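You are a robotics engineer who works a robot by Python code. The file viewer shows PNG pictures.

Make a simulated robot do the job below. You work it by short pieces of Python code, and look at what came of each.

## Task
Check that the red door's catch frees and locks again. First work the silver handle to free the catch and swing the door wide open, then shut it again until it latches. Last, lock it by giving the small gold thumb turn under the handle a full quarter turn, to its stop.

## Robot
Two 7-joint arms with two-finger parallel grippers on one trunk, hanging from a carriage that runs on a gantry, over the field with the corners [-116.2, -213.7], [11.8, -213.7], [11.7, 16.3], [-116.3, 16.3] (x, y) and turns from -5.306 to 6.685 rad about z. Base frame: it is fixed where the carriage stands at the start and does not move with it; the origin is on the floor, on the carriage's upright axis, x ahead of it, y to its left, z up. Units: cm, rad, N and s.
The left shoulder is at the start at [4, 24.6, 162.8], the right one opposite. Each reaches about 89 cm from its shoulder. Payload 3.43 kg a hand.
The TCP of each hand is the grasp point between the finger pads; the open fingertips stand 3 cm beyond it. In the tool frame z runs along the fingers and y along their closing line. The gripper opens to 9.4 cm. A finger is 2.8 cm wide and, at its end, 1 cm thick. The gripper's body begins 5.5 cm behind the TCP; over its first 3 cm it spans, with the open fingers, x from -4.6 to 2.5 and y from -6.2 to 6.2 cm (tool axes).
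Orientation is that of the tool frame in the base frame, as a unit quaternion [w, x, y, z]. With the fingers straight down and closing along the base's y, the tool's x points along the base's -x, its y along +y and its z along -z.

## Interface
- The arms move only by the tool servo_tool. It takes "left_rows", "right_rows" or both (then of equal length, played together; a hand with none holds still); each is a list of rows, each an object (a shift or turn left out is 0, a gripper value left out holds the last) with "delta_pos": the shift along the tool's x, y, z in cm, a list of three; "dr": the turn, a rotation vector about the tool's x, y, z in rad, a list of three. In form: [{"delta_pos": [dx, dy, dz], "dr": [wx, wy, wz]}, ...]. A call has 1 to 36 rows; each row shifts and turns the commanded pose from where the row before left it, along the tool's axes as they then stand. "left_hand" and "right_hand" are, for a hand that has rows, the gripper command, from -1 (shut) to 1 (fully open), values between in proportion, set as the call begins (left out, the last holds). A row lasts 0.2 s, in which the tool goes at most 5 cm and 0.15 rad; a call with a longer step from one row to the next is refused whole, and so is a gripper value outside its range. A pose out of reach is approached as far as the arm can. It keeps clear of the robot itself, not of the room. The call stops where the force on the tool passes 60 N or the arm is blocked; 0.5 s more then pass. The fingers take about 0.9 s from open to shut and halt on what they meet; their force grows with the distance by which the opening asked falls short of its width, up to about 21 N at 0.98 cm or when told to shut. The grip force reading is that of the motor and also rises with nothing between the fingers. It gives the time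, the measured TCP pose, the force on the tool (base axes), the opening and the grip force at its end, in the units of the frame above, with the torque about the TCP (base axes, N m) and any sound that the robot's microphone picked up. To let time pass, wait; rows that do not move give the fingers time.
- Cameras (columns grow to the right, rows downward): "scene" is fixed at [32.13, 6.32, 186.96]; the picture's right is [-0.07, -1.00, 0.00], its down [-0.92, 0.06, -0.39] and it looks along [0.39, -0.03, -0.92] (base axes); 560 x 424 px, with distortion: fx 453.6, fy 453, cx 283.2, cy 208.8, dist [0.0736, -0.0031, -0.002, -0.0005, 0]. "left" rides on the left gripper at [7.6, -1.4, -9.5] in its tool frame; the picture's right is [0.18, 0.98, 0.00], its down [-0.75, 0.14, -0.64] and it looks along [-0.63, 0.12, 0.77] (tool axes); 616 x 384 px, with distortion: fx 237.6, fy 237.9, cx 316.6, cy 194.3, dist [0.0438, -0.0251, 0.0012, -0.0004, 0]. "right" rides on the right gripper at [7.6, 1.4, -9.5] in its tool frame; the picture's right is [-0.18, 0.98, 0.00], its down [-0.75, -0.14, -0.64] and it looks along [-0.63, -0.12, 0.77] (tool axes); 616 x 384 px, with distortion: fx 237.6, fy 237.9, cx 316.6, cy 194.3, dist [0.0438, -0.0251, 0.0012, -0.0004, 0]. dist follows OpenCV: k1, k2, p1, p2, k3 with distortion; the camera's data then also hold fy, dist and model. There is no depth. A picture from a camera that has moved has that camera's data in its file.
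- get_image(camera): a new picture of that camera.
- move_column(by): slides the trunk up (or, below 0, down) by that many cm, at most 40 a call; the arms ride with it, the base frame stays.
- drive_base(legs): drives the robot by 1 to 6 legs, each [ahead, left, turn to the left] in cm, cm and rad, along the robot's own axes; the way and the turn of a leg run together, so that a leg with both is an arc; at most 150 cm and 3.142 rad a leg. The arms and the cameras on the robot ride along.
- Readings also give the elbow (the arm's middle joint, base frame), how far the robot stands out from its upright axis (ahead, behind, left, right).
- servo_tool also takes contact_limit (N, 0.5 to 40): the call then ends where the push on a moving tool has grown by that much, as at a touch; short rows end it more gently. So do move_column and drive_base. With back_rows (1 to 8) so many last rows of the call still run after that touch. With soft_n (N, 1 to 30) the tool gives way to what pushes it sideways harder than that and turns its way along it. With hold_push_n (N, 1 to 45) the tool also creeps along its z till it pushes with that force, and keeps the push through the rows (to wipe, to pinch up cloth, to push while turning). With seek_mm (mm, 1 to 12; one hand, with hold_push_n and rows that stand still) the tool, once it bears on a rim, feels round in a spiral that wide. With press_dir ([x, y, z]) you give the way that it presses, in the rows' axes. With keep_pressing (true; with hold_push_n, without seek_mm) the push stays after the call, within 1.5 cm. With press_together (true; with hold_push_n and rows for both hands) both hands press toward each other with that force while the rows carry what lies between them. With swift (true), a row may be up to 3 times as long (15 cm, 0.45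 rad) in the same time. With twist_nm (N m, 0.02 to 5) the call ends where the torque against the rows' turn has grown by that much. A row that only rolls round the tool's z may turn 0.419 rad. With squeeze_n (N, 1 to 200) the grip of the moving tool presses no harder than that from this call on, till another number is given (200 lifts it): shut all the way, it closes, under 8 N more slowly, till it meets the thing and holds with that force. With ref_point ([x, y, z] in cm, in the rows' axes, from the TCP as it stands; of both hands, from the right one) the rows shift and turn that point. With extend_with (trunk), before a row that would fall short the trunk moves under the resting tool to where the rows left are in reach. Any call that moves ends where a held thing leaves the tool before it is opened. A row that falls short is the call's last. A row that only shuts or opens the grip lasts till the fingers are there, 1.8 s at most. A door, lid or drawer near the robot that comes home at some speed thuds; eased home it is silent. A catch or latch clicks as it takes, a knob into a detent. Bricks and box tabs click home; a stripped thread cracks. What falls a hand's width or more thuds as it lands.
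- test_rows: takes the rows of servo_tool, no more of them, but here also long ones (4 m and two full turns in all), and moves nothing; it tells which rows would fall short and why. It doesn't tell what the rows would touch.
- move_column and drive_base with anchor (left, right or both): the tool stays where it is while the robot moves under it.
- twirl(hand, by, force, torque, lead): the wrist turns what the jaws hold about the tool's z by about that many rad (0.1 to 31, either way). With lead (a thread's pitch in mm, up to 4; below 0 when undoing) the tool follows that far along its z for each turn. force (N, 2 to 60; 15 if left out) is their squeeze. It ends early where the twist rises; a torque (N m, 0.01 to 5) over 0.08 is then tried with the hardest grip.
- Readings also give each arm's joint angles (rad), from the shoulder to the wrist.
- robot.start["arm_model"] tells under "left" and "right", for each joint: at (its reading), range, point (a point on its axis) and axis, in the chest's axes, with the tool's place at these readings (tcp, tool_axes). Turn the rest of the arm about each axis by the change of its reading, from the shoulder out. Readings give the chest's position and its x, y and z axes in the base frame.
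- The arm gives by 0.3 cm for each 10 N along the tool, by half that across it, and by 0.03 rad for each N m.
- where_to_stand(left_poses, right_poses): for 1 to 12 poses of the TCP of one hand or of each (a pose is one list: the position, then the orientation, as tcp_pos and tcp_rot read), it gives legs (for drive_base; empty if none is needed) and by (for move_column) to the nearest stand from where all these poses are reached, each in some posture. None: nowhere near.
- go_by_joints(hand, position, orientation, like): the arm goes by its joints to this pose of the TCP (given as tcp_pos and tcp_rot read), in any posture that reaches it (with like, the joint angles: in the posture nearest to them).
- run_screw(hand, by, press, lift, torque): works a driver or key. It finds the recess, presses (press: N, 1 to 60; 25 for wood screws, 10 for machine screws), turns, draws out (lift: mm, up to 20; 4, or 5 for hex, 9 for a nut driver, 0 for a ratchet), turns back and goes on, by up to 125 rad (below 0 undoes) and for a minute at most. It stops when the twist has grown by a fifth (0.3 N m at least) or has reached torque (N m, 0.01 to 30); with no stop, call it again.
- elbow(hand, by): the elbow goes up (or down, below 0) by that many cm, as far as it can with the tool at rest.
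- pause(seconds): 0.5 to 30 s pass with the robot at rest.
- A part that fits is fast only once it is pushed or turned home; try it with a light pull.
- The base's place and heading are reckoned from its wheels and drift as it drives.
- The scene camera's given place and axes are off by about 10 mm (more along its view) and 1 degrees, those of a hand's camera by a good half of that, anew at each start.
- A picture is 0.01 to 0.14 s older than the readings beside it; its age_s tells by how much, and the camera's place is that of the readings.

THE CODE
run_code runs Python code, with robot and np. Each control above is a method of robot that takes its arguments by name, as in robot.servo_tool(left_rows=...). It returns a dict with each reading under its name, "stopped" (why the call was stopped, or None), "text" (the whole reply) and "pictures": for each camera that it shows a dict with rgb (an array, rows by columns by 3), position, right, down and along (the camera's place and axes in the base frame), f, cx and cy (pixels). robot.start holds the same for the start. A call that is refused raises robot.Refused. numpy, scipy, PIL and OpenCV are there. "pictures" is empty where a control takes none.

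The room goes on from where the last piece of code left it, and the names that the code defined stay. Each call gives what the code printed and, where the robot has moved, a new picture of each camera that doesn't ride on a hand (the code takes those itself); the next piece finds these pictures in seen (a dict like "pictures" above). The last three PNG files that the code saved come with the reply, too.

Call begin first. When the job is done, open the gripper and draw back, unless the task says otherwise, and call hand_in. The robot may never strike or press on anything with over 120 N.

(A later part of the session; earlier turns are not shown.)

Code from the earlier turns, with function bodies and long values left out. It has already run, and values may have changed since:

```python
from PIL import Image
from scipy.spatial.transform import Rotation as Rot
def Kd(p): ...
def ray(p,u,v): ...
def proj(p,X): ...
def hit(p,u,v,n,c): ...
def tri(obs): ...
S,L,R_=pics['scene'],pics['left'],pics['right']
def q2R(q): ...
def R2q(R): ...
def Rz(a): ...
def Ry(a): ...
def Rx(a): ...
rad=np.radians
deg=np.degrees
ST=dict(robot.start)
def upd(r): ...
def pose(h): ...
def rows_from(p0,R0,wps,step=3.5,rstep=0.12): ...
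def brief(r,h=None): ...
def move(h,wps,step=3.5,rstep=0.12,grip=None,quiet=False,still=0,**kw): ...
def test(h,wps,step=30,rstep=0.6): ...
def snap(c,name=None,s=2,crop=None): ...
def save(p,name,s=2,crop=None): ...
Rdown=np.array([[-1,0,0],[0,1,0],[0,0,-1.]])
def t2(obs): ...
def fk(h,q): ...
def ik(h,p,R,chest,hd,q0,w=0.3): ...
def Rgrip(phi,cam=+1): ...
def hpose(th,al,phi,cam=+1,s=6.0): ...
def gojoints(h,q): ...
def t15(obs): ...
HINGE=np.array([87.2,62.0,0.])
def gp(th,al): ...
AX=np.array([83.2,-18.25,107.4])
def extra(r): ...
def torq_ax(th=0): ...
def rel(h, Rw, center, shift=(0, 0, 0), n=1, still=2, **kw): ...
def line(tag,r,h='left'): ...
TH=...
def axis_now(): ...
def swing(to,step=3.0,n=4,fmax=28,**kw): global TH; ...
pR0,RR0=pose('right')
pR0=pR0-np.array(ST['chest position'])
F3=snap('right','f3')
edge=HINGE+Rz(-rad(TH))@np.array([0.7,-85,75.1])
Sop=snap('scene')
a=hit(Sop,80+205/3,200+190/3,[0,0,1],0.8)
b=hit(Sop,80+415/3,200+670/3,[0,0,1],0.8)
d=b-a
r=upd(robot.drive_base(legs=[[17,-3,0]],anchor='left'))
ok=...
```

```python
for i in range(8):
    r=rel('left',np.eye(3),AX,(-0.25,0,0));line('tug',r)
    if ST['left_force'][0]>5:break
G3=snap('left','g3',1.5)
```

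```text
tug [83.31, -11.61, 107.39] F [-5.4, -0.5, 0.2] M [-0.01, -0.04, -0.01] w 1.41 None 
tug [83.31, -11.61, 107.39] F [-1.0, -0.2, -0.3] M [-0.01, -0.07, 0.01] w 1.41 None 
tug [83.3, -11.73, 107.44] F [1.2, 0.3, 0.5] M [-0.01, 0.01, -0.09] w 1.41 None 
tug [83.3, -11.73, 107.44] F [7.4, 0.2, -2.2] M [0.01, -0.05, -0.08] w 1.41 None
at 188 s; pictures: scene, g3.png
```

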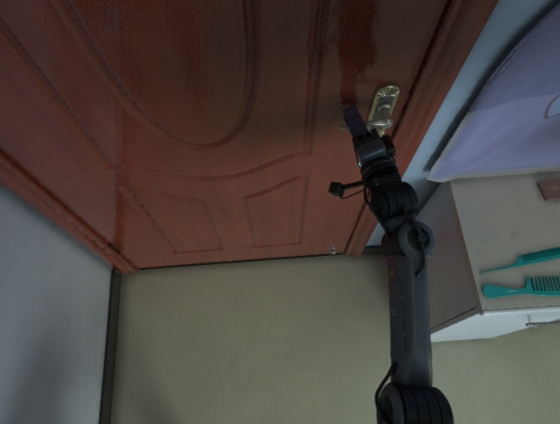

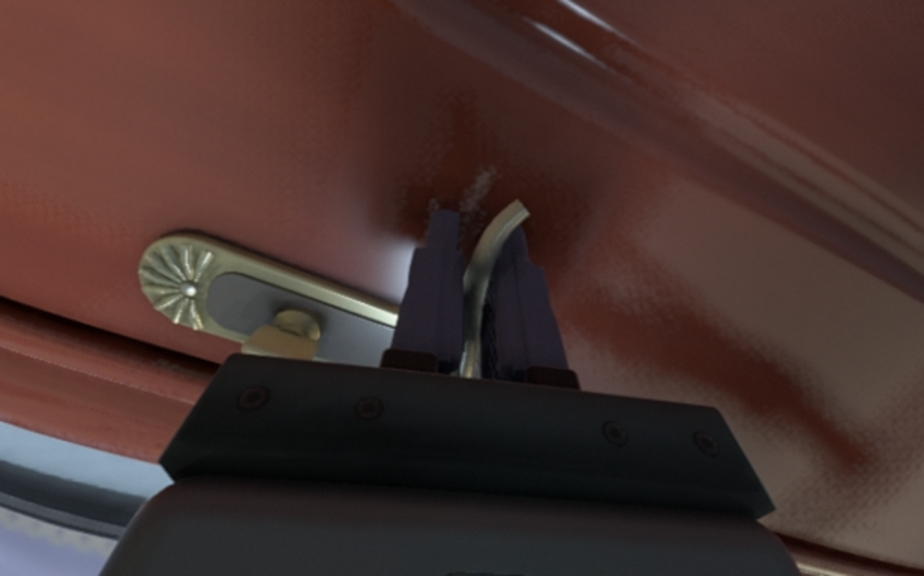

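```python
r=rel('left',np.eye(3),AX,(0.5,0,0));line('home',r)
r=upd(robot.servo_tool(left_rows=[{'delta_pos':[0,0,0]}]*5,left_hand=0.0));line('open',r)
p,R=pose('left')
move('left',[(p-R[:,2]*10,R)],step=2.0)
r=upd(robot.move_column(by=-4));
Rt=Ry(-rad(90))@Rdown
TT=np.array([84.2,-18.25,101.3])
move('left',[([73,-18.25,101.3],Rt)],grip=0.2);H1=snap('left','h1')
move('left',[([76,-18.25,108],Rt)]);H2=snap('left','h2')
move('left',[([78,-18.25,101.3],Rt)]);H3=snap('left','h3')
```

```text
home [83.44, -11.68, 107.4] F [-0.4, -0.9, 1.6] M [-0.01, 0.0, 0.0] w 1.41 None 
open [83.44, -11.57, 107.37] F [-0.7, -0.2, -0.1] M [-0.04, 0.0, -0.02] w 4.72 None 
t=191.9 stopped=None
 left: pos [73.71, -14.2, 108.18] rot [0.484, 0.379, 0.625, 0.481] F [-0.8, -1.0, 0.1] M [0.03, -0.01, -0.03] w 4.72 gf 0.0
   q [0.223, 0.161, -0.276, 1.627, 0.49, -0.37, -1.248] elbow [20.67, -12.39, 103.85]
 base [6.29, -41.47, -0.011] chest [6.15, -41.52, 136.01] out [70.6, 9.4, 35.7, 60.7]
 EXTRA: left joints allow a turn about the tool's z of: [3.491, -1.396]
t=195.7 stopped=None
 left: pos [72.93, -18.37, 101.12] rot [0.705, -0.002, 0.709, -0.002] F [-0.1, -0.5, 0.5] M [-0.01, 0.01, 0.0] w 5.59 gf 0.0
   q [0.129, -0.089, 0.066, 1.597, -0.044, -0.159, -0.086] elbow [17.81, -19.56, 99.05]
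 base [6.29, -41.47, -0.011] chest [6.21, -41.5, 132.06] out [69.6, 9.4, 30.8, 60.7]
 EXTRA: left joints allow a turn about the tool's z of: [4.538, -0.349]
t=196.7 stopped=None
 left: pos [75.84, -18.12, 108.0] rot [0.708, 0.002, 0.706, 0.002] F [0.9, -0.8, 0.4] M [0.0, 0.02, -0.01] w 5.59 gf 0.0
   q [0.248, -0.084, 0.058, 1.635, -0.028, -0.309, -0.091] elbow [21.68, -19.51, 100.03]
 base [6.29, -41.47, -0.011] chest [6.2, -41.47, 132.06] out [72.6, 9.4, 30.8, 60.6]
 EXTRA: left joints allow a turn about the tool's z of: [4.538, -0.349]
t=197.7 stopped=None
 left: pos [78.19, -18.08, 101.34] rot [0.709, -0.002, 0.705, -0.001] F [0.4, -0.4, 0.1] M [0.0, -0.02, 0.0] w 5.59 gf 0.1
   q [0.29, -0.072, 0.065, 1.391, -0.033, -0.105, -0.08] elbow [23.09, -19.09, 100.66]
 base [6.29, -41.47, -0.011] chest [6.22, -41.48, 132.06] out [74.9, 9.4, 30.7, 60.6]
 EXTRA: left joints allow a turn about the tool's z of: [4.712, -0.524]
at 198 s; pictures: scene, h1.png, h2.png, h3.png
```

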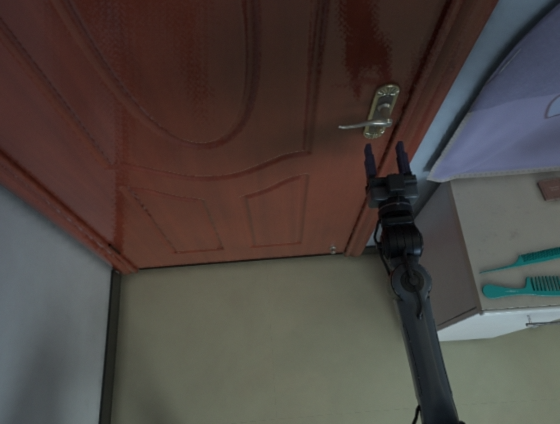

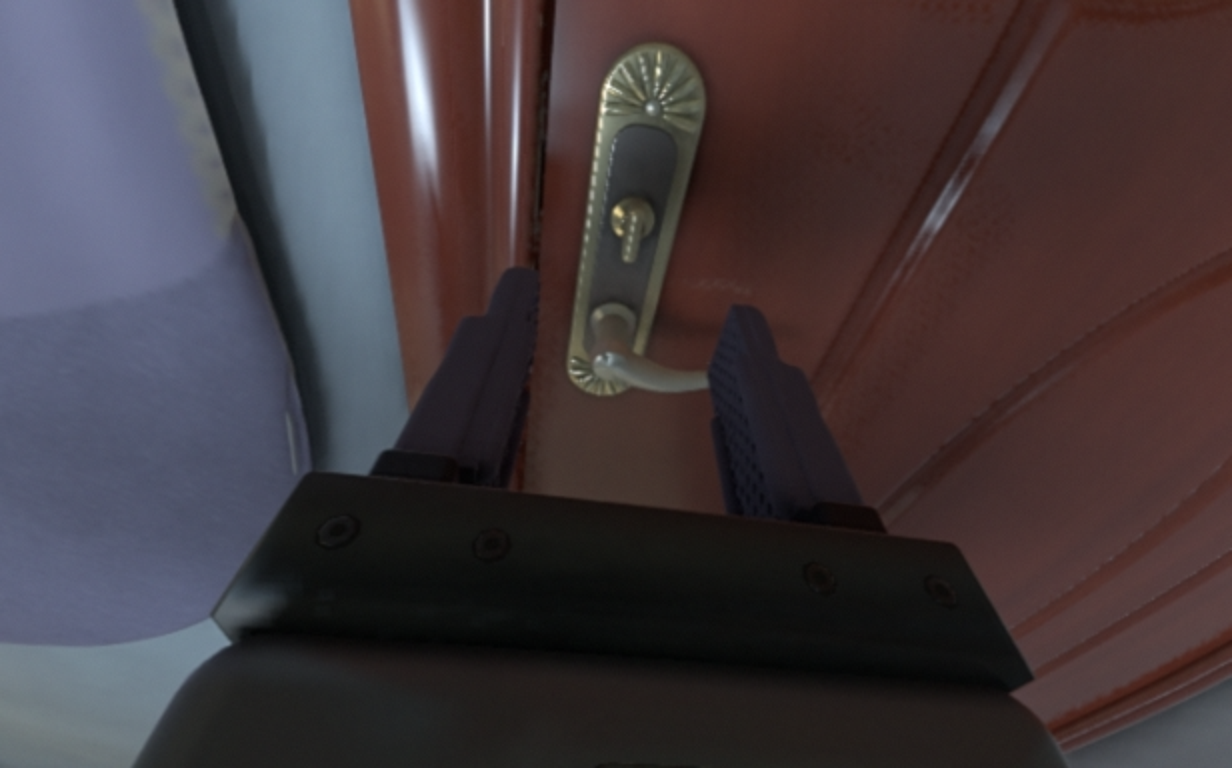

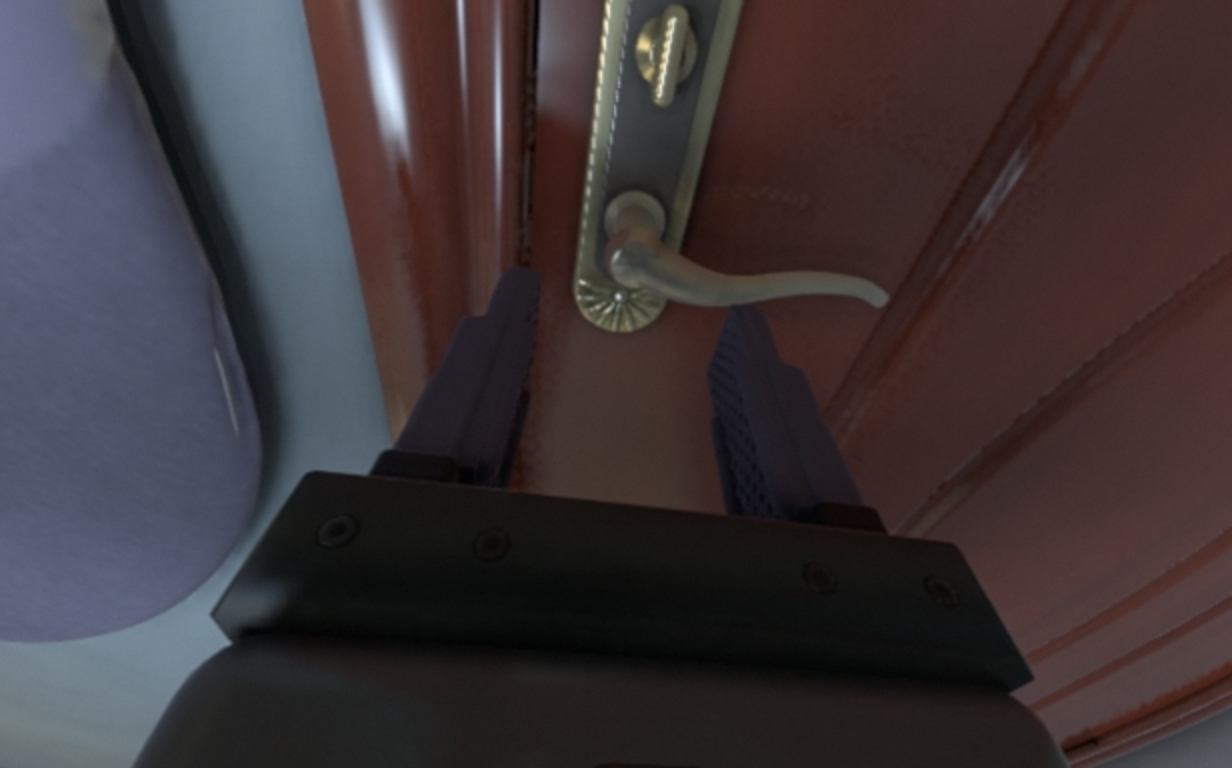

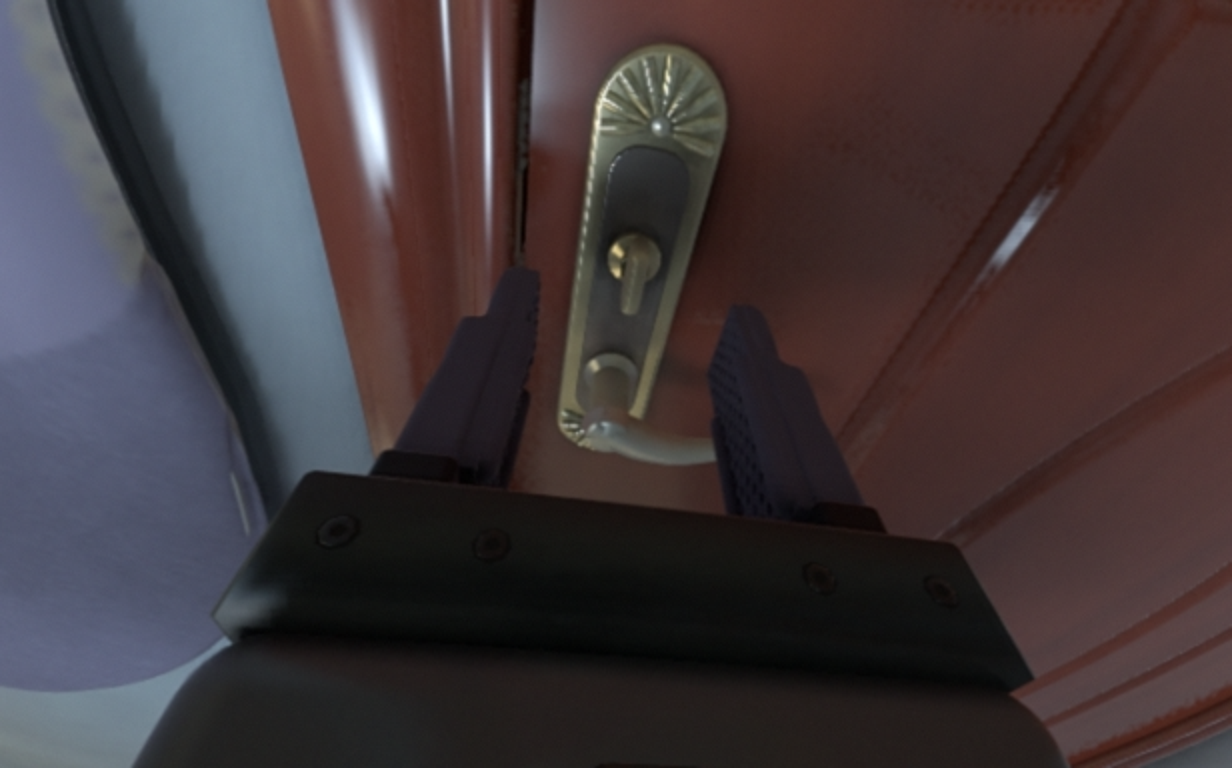

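```python
a,e=t2([(H1,628,260),(H2,662,102),(H3,628,310)]);print('front top',a,e)
b,e=t2([(H1,637,212),(H2,677,10),(H3,638,256)]);print('front bottom',b,e,(a+b)/2)
print('base centre',t2([(H1,633,218),(H2,666,52),(H3,635,258)]))
print('screw low',t2([(H1,653,108),(H3,660,127)]), 'screw up',t2([(H2,620,297),(H1,603,372)]))
print('hub',t2([(H1,606,363),(H2,628,260),(H3,600,432)]))
print('base/plate',hit(H2,666/2,52/2,[1,0,0],86.9),hit(H3,635/2,258/2,[1,0,0],86.9))
for s in(1,-1):
    rows=[{'delta_pos':[0,0,4.5]}]+[{'dr':[0,0,s*0.12]}]*15
    print(s,robot.test_rows(left_rows=rows)['text'])
save(H2,'c1',8,(290,0,380,80));save(H3,'c2',8,(275,100,365,180))
```

```text
front top [ 84.946 -18.063 103.162] [0.04, 0.05, 0.04]
front bottom [ 84.609 -18.132 100.748] [0.03, 0.03, 0.04] [ 84.777 -18.098 101.955]
base centre (array([ 87.174, -18.042, 101.983]), [0.02, 0.02, 0.01])
screw low (array([ 87.557, -18.063,  97.233]), [0.01, 0.01]) screw up (array([ 87.27 , -18.101, 111.903]), [0.01, 0.01])
hub (array([ 82.829, -18.359, 107.889]), [0.01, 0.03, 0.04])
base/plate [ 86.9   -18.023 101.973] [ 86.9   -18.035 101.879]
1 every row is in reach
-1 every row is in reach
at 198 s; pictures: scene, c1.png, c2.png
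```

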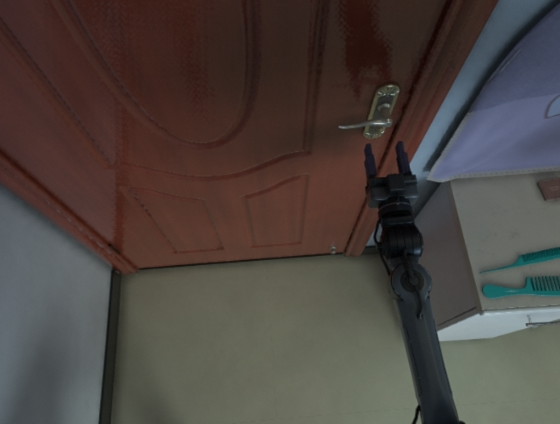

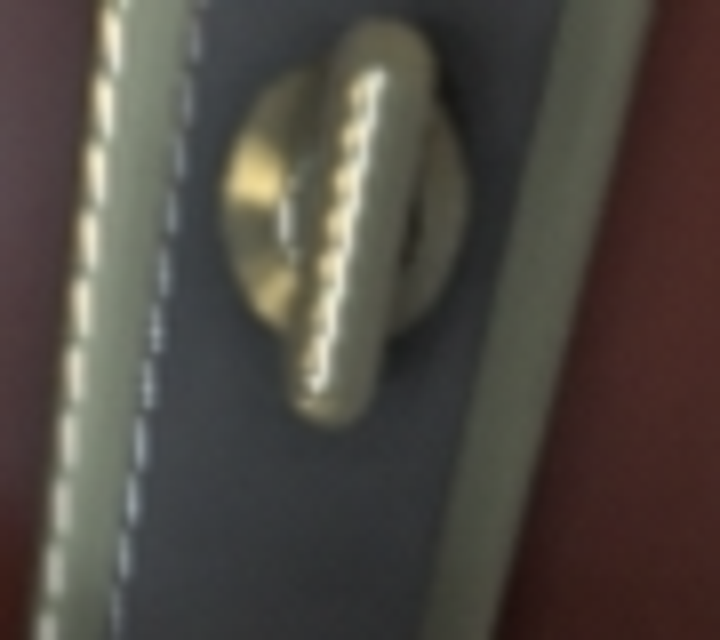

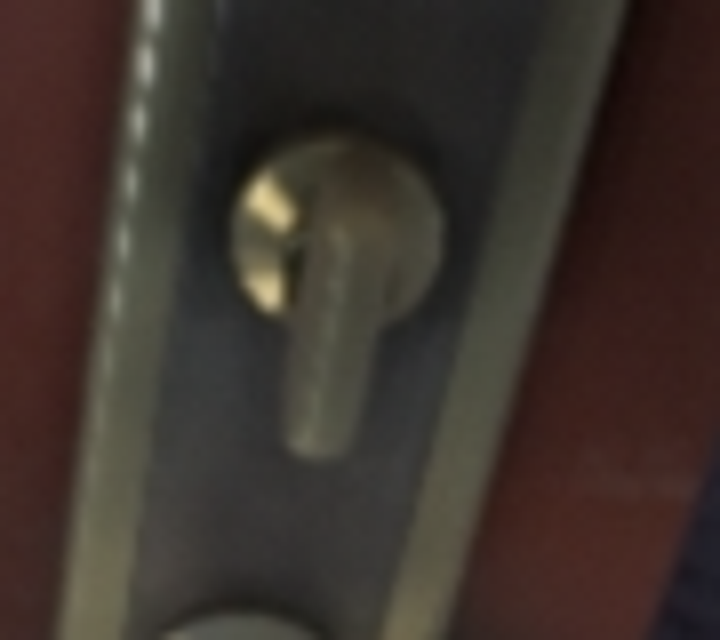

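```python
TT=np.array([83.0,-17.95,101.65])
move('left',[(TT-[4,0,0],Rt)],grip=-0.45,still=4,quiet=True)
move('left',[(TT,Rt)],step=0.8,contact_limit=5,still=2)
I1=snap('left','i1')
```

```text
t=201.0 stopped=None
 left: pos [83.07, -18.01, 101.63] rot [0.706, -0.001, 0.708, -0.001] F [-0.4, 0.5, 0.2] M [0.02, 0.0, 0.02] w 2.61 gf 0.0
   q [0.45, -0.056, 0.068, 1.173, -0.03, -0.056, -0.075] elbow [27.97, -18.56, 102.92]
 base [6.29, -41.47, -0.011] chest [6.2, -41.47, 132.06] out [79.8, 9.4, 30.7, 60.6]
 EXTRA: left joints allow a turn about the tool's z of: [5.061, -1.047]
at 201 s; pictures: scene, i1.png
```

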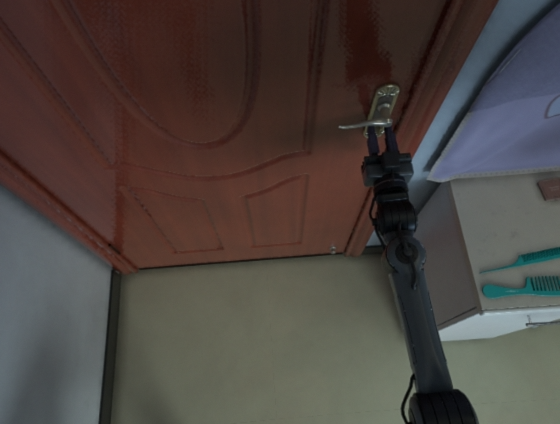

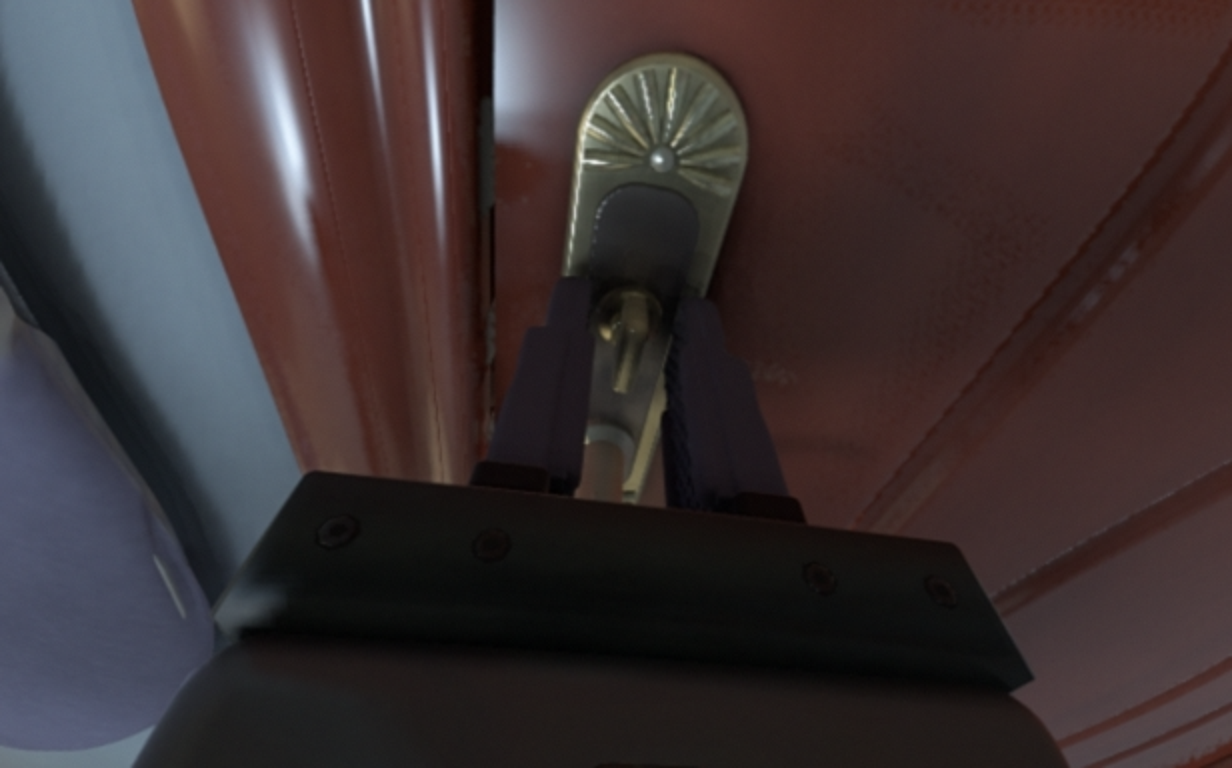

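```python
r=upd(robot.servo_tool(left_rows=[{'delta_pos':[0,0,0.15]},{'delta_pos':[0,0,0]}]));line('in',r)
r=upd(robot.servo_tool(left_rows=[{'delta_pos':[0,0,0]}]*6,left_hand=-1));line('grip',r)
R0t=pose('left')[1]
def roll_now(): return deg(Rot.from_matrix(R0t.T@pose('left')[1]).as_rotvec()[2])
def twist(a,n=3,tw=0.35):
    r=upd(robot.servo_tool(left_rows=[{'dr':[0,0,float(rad(a)/n)]}]*n+[{'delta_pos':[0,0,0]}]*2,twist_nm=tw));line('roll %.1f'%roll_now(),r);return r
for i in range(3):
    r=twist(4)
    if r['stopped'] or abs(ST['left_moment'][0])>0.35:break
I2=snap('left','i2')
```

```text
in [83.26, -18.03, 101.54] F [1.0, -0.3, -0.1] M [0.04, -0.01, -0.02] w 2.61 None 
grip [83.2, -17.93, 101.55] F [-2.9, -0.7, 0.7] M [0.02, 0.01, 0.15] w 1.17 None 
roll 3.8 [83.2, -17.94, 101.55] F [-3.0, 0.1, 1.3] M [-0.08, 0.05, -0.02] w 1.17 None 
roll 7.9 [83.2, -17.94, 101.54] F [-3.2, 0.6, 1.6] M [-0.07, 0.05, 0.01] w 1.17 None 
roll 11.8 [83.2, -17.94, 101.54] F [-2.3, -0.2, 1.7] M [-0.03, -0.01, 0.0] w 1.17 None
at 207 s; pictures: scene, i2.png
```

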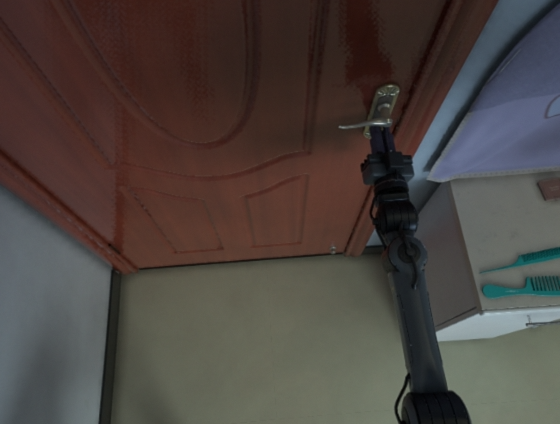

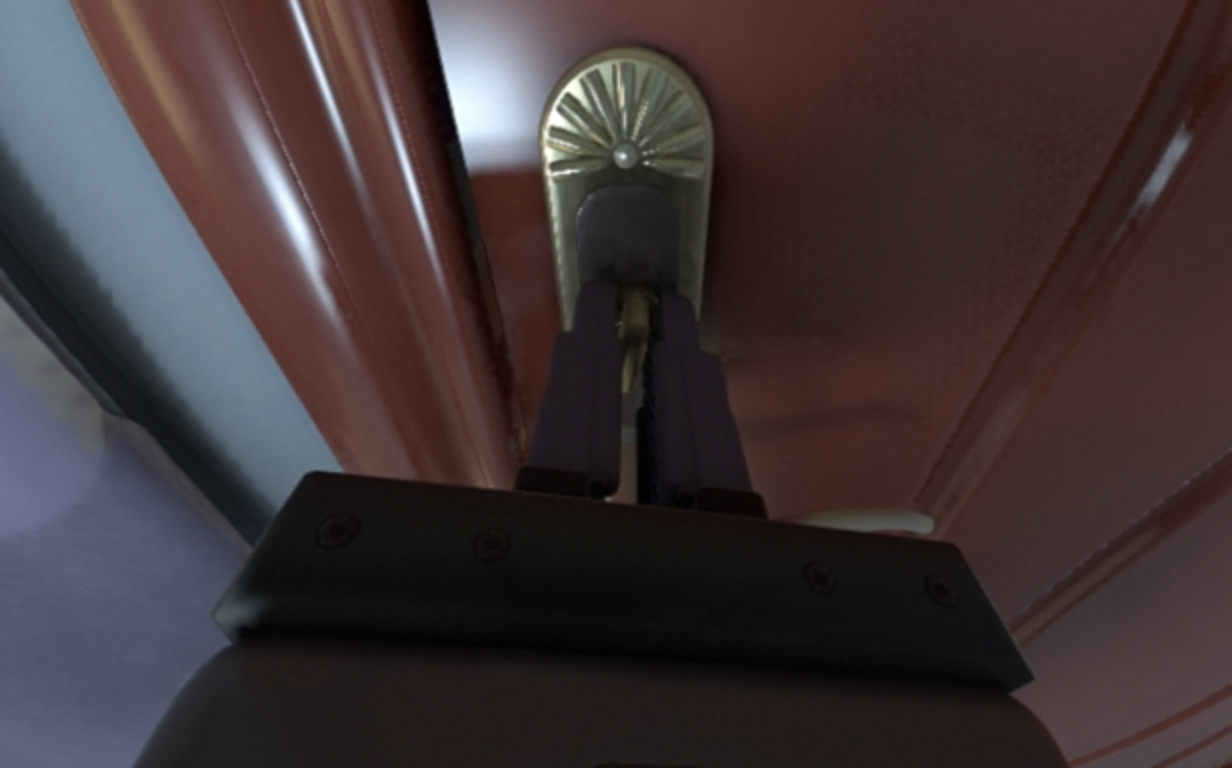

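```python
while roll_now()<76:
    r=twist(11,n=4)
    if r['stopped'] or abs(ST['left_moment'][0])>0.35 or np.linalg.norm(ST['left_force'])>15:break
I3=snap('left','i3')
```

```text
roll 23.0 [83.2, -17.95, 101.55] F [-3.2, -0.3, 1.8] M [-0.01, -0.02, 0.0] w 1.17 None 
roll 33.9 [83.2, -17.95, 101.54] F [-2.4, 0.3, 0.9] M [-0.06, -0.04, -0.03] w 1.17 None 
roll 44.6 [83.2, -17.95, 101.54] F [-2.4, 0.7, 1.7] M [-0.06, 0.01, -0.05] w 1.17 None 
roll 55.9 [83.2, -17.95, 101.54] F [-2.3, 0.4, 1.3] M [-0.04, 0.05, -0.02] w 1.17 None 
roll 66.9 [83.2, -17.94, 101.55] F [-3.0, 0.2, 0.9] M [-0.03, 0.03, -0.01] w 1.17 None 
roll 78.0 [83.2, -17.95, 101.54] F [-1.8, -0.6, 1.3] M [-0.02, 0.05, 0.0] w 1.17 None
at 214 s; pictures: scene, i3.png
```

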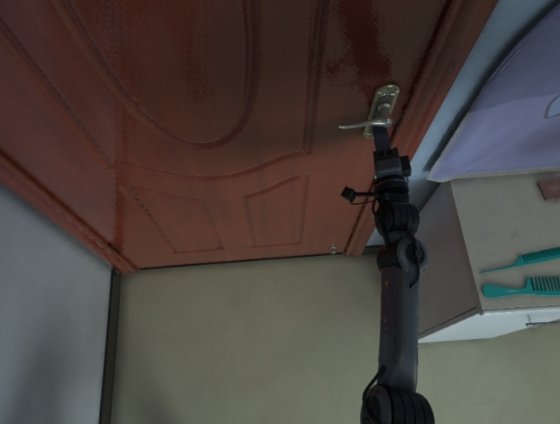

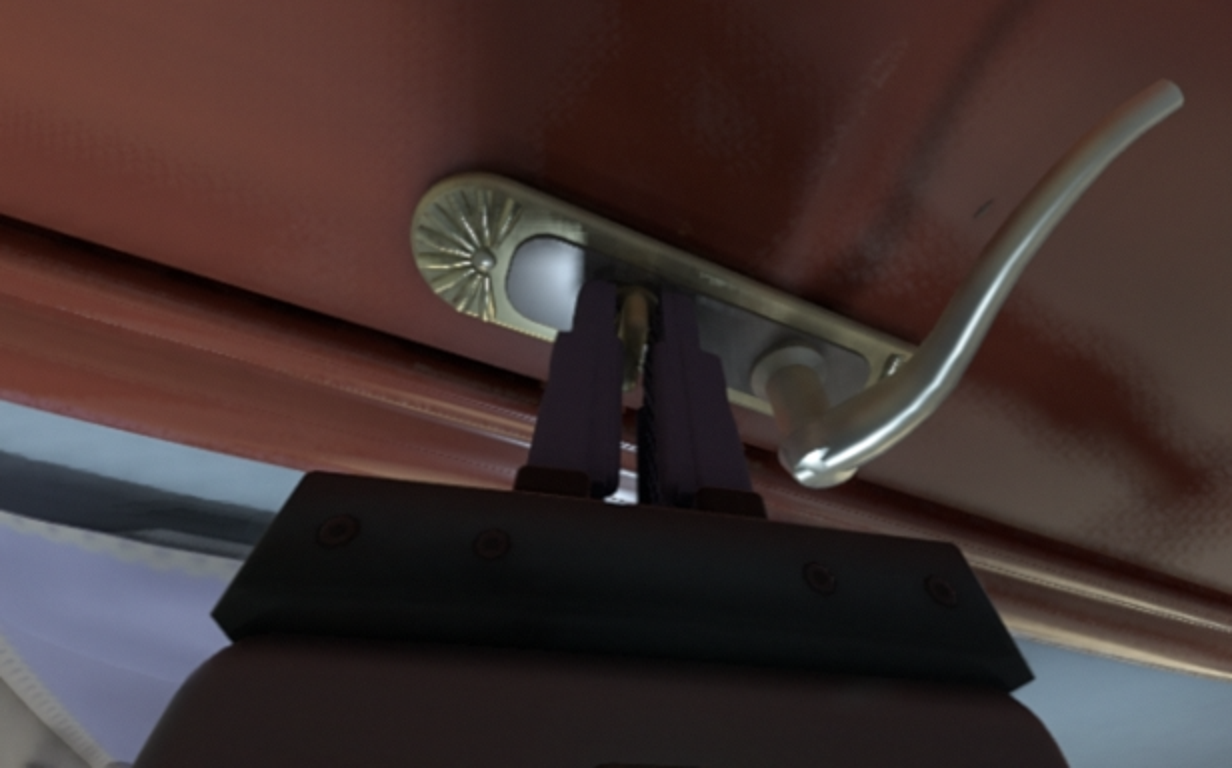

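```python
while roll_now()<112:
    r=twist(3,n=2,tw=0.3)
    if r['stopped'] or abs(ST['left_moment'][0])>0.28 or np.linalg.norm(ST['left_force'])>15:break
I4=snap('left','i4')
```

```text
roll 81.1 [83.2, -17.95, 101.54] F [-3.1, 0.0, 1.5] M [-0.05, 0.04, -0.04] w 1.17 None 
roll 83.9 [83.2, -17.95, 101.54] F [-3.0, 0.5, 0.6] M [-0.02, 0.1, 0.01] w 1.17 None 
roll 87.0 [83.2, -17.95, 101.54] F [-2.3, 0.2, 0.8] M [-0.01, 0.06, -0.01] w 1.17 None 
roll 89.8 [83.2, -17.95, 101.55] F [-3.0, 0.0, 1.5] M [0.02, -0.01, -0.01] w 1.17 None 
roll 92.6 [83.2, -17.95, 101.54] F [-2.7, -0.5, 1.5] M [-0.1, -0.03, 0.01] w 1.17 None heard: click
roll 95.6 [83.2, -17.92, 101.54] F [-2.2, 0.8, 1.1] M [-0.09, -0.09, 0.03] w 1.17 None 
roll 98.8 [83.2, -17.92, 101.54] F [-2.2, -0.8, 1.2] M [-0.1, 0.01, -0.01] w 1.17 None 
roll 101.3 [83.2, -17.92, 101.55] F [-1.9, 0.4, -0.2] M [-0.36, -0.17, 0.05] w 1.17 None
at 222 s; pictures: scene, i4.png
```

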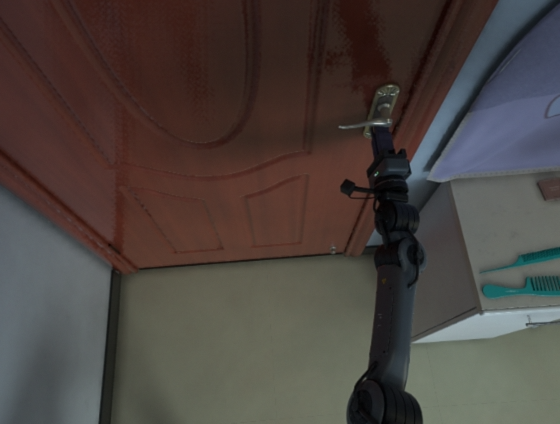

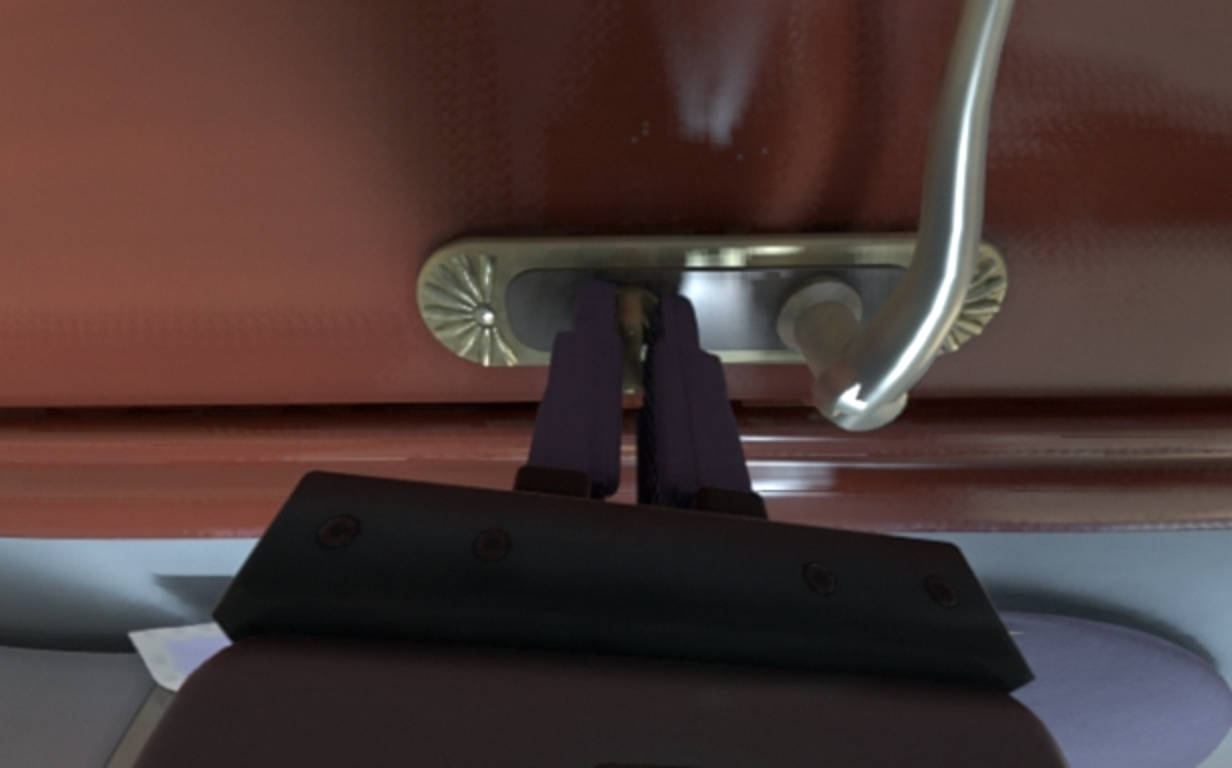

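```python
r=upd(robot.servo_tool(left_rows=[{'delta_pos':[0,0,0]}]*5,left_hand=-0.45));line('open',r)
r=upd(robot.servo_tool(left_rows=[{'delta_pos':[0,0,-1.0]}]*7+[{'delta_pos':[0,0,0]}]*2));line('back',r)
Rs=Rgrip(0)
move('left',[([75.5,-24,101.6],Rs)],grip=1.0);J1=snap('left','j1')
save(J1,'j1c',8,(240,20,400,130))
```

```text
open [83.17, -17.93, 101.7] F [-1.2, 0.6, 0.8] M [-0.01, -0.01, 0.01] w 2.59 None 
back [76.18, -18.0, 101.67] F [-1.0, 0.4, 0.2] M [0.01, -0.01, 0.01] w 2.59 None 
t=227.6 stopped=None
 left: pos [75.63, -24.06, 101.57] rot [0.498, 0.501, 0.501, 0.5] F [0.2, -0.3, 0.2] M [0.02, 0.0, 0.0] w 9.38 gf 0.0
   q [0.333, 0.25, -0.569, 1.464, 0.476, -0.236, -1.262] elbow [23.94, -10.31, 101.36]
 base [6.29, -41.47, -0.011] chest [6.11, -41.56, 132.03] out [72.3, 9.4, 39.2, 60.7]
 EXTRA: left joints allow a turn about the tool's z of: [3.142, -1.92]
at 228 s; pictures: scene, j1.png, j1c.png
```

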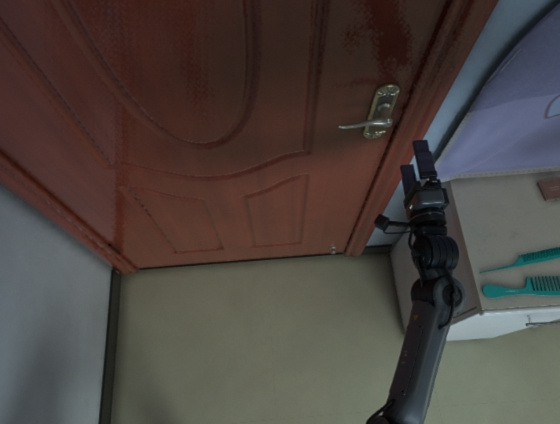

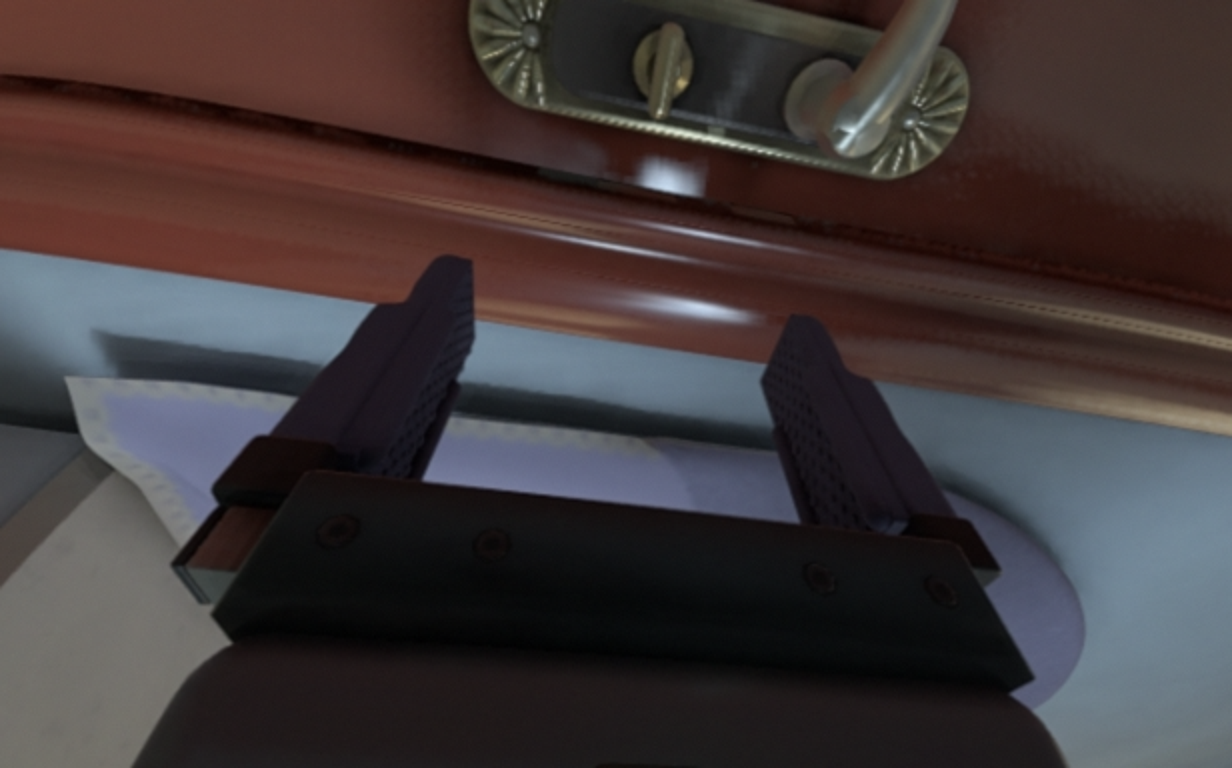

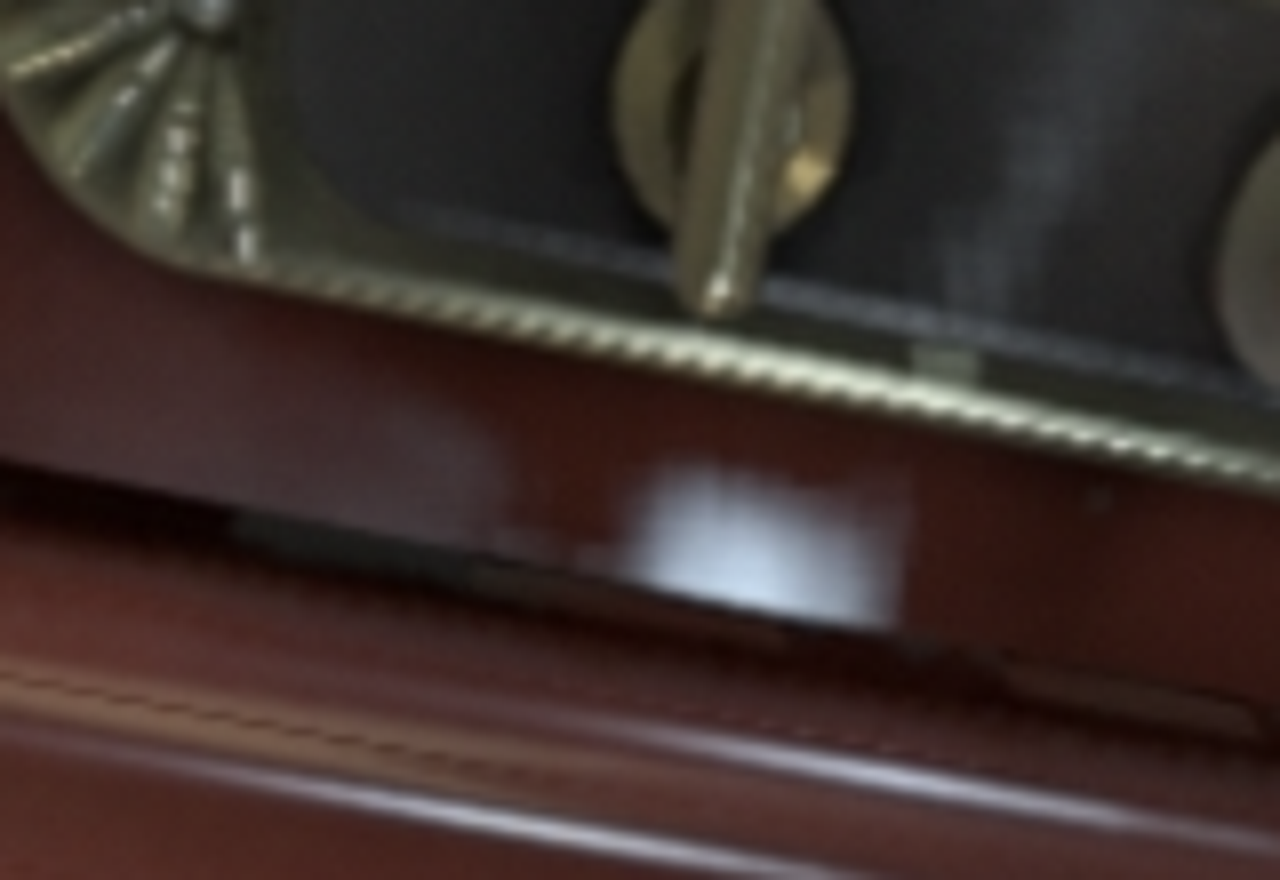

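```python
a=hit(J1,673/2,26/2,[1,0,0],84.8);b=hit(J1,658/2,117/2,[1,0,0],84.8)
c=hit(J1,531/2,35/2,[1,0,0],87.3);d=hit(J1,912/2,118/2,[1,0,0],87.3)
u=(b-a)/np.linalg.norm(b-a);v=(d-c)/np.linalg.norm(d-c);print('thumb turn vs plate',deg(np.arccos(u@v)))
move('left',[([64,-18,104],Rs)])
r=upd(robot.drive_base(legs=[[-8,0,0]]))
r=upd(robot.pause(seconds=2));brief(r)
J2=snap('left','j2')
Sf=snap('scene')
both=np.hstack([S['rgb'],Sf['rgb']]);Image.fromarray(both).resize((1680,636),Image.BICUBIC).save('cmp.png')
```

```text
thumb turn vs plate 88.58397737782182
t=228.8 stopped=None
 left: pos [63.91, -17.91, 104.01] rot [0.499, 0.501, 0.499, 0.501] F [0.9, -0.1, 0.3] M [0.03, -0.02, -0.02] w 9.38 gf 0.0
   q [0.005, 0.501, -0.496, 1.934, 0.531, -0.326, -1.255] elbow [13.32, -2.1, 101.76]
 base [6.29, -41.47, -0.011] chest [6.12, -41.57, 132.03] out [60.6, 9.4, 47.5, 60.7]
 EXTRA: left joints allow a turn about the tool's z of: [1.92, -3.491]
t=232.3 stopped=None
 left: pos [55.99, -17.79, 103.96] rot [0.499, 0.501, 0.499, 0.501] F [0.0, -0.1, 0.6] M [0.0, 0.0, 0.01] w 9.38 gf 0.1
   q [0.007, 0.497, -0.497, 1.934, 0.532, -0.326, -1.258] elbow [5.24, -2.02, 101.32]
 right: pos [32.35, -68.07, 94.26] rot [0.409, -0.047, 0.911, -0.037] F [-0.3, -0.7, 0.5] M [0.0, 0.03, -0.03] w 9.41 gf 0.1
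   q [-0.333, 1.058, -0.785, 2.438, 0.801, -0.937, 0.374] elbow [-2.31, -94.41, 113.74]
 base [-1.95, -41.64, -0.012] chest [-1.77, -41.33, 131.87] out [60.6, 9.4, 47.4, 60.7]
at 232 s; pictures: scene, j2.png, cmp.png
```

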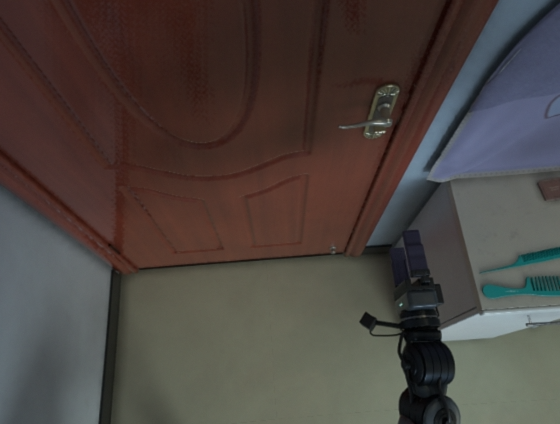

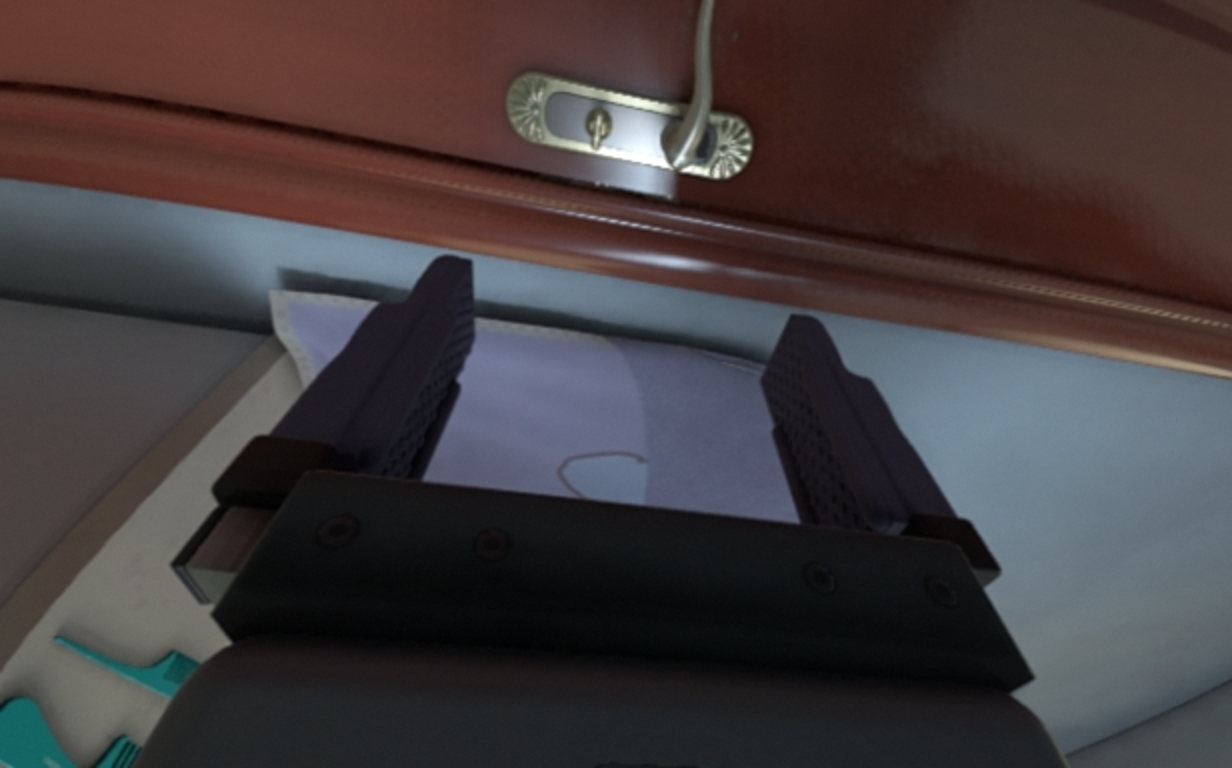

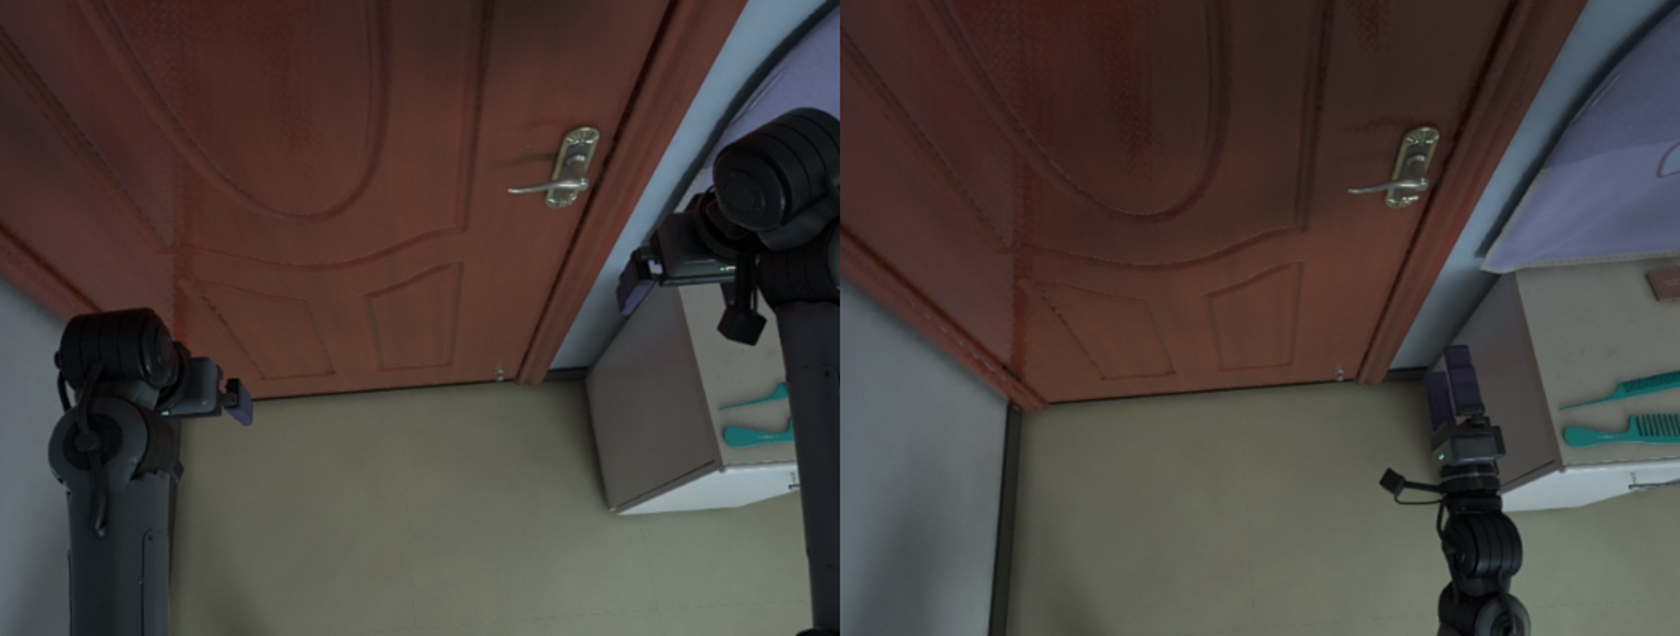

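Request:
hand_in()

```text
Handed in.
```

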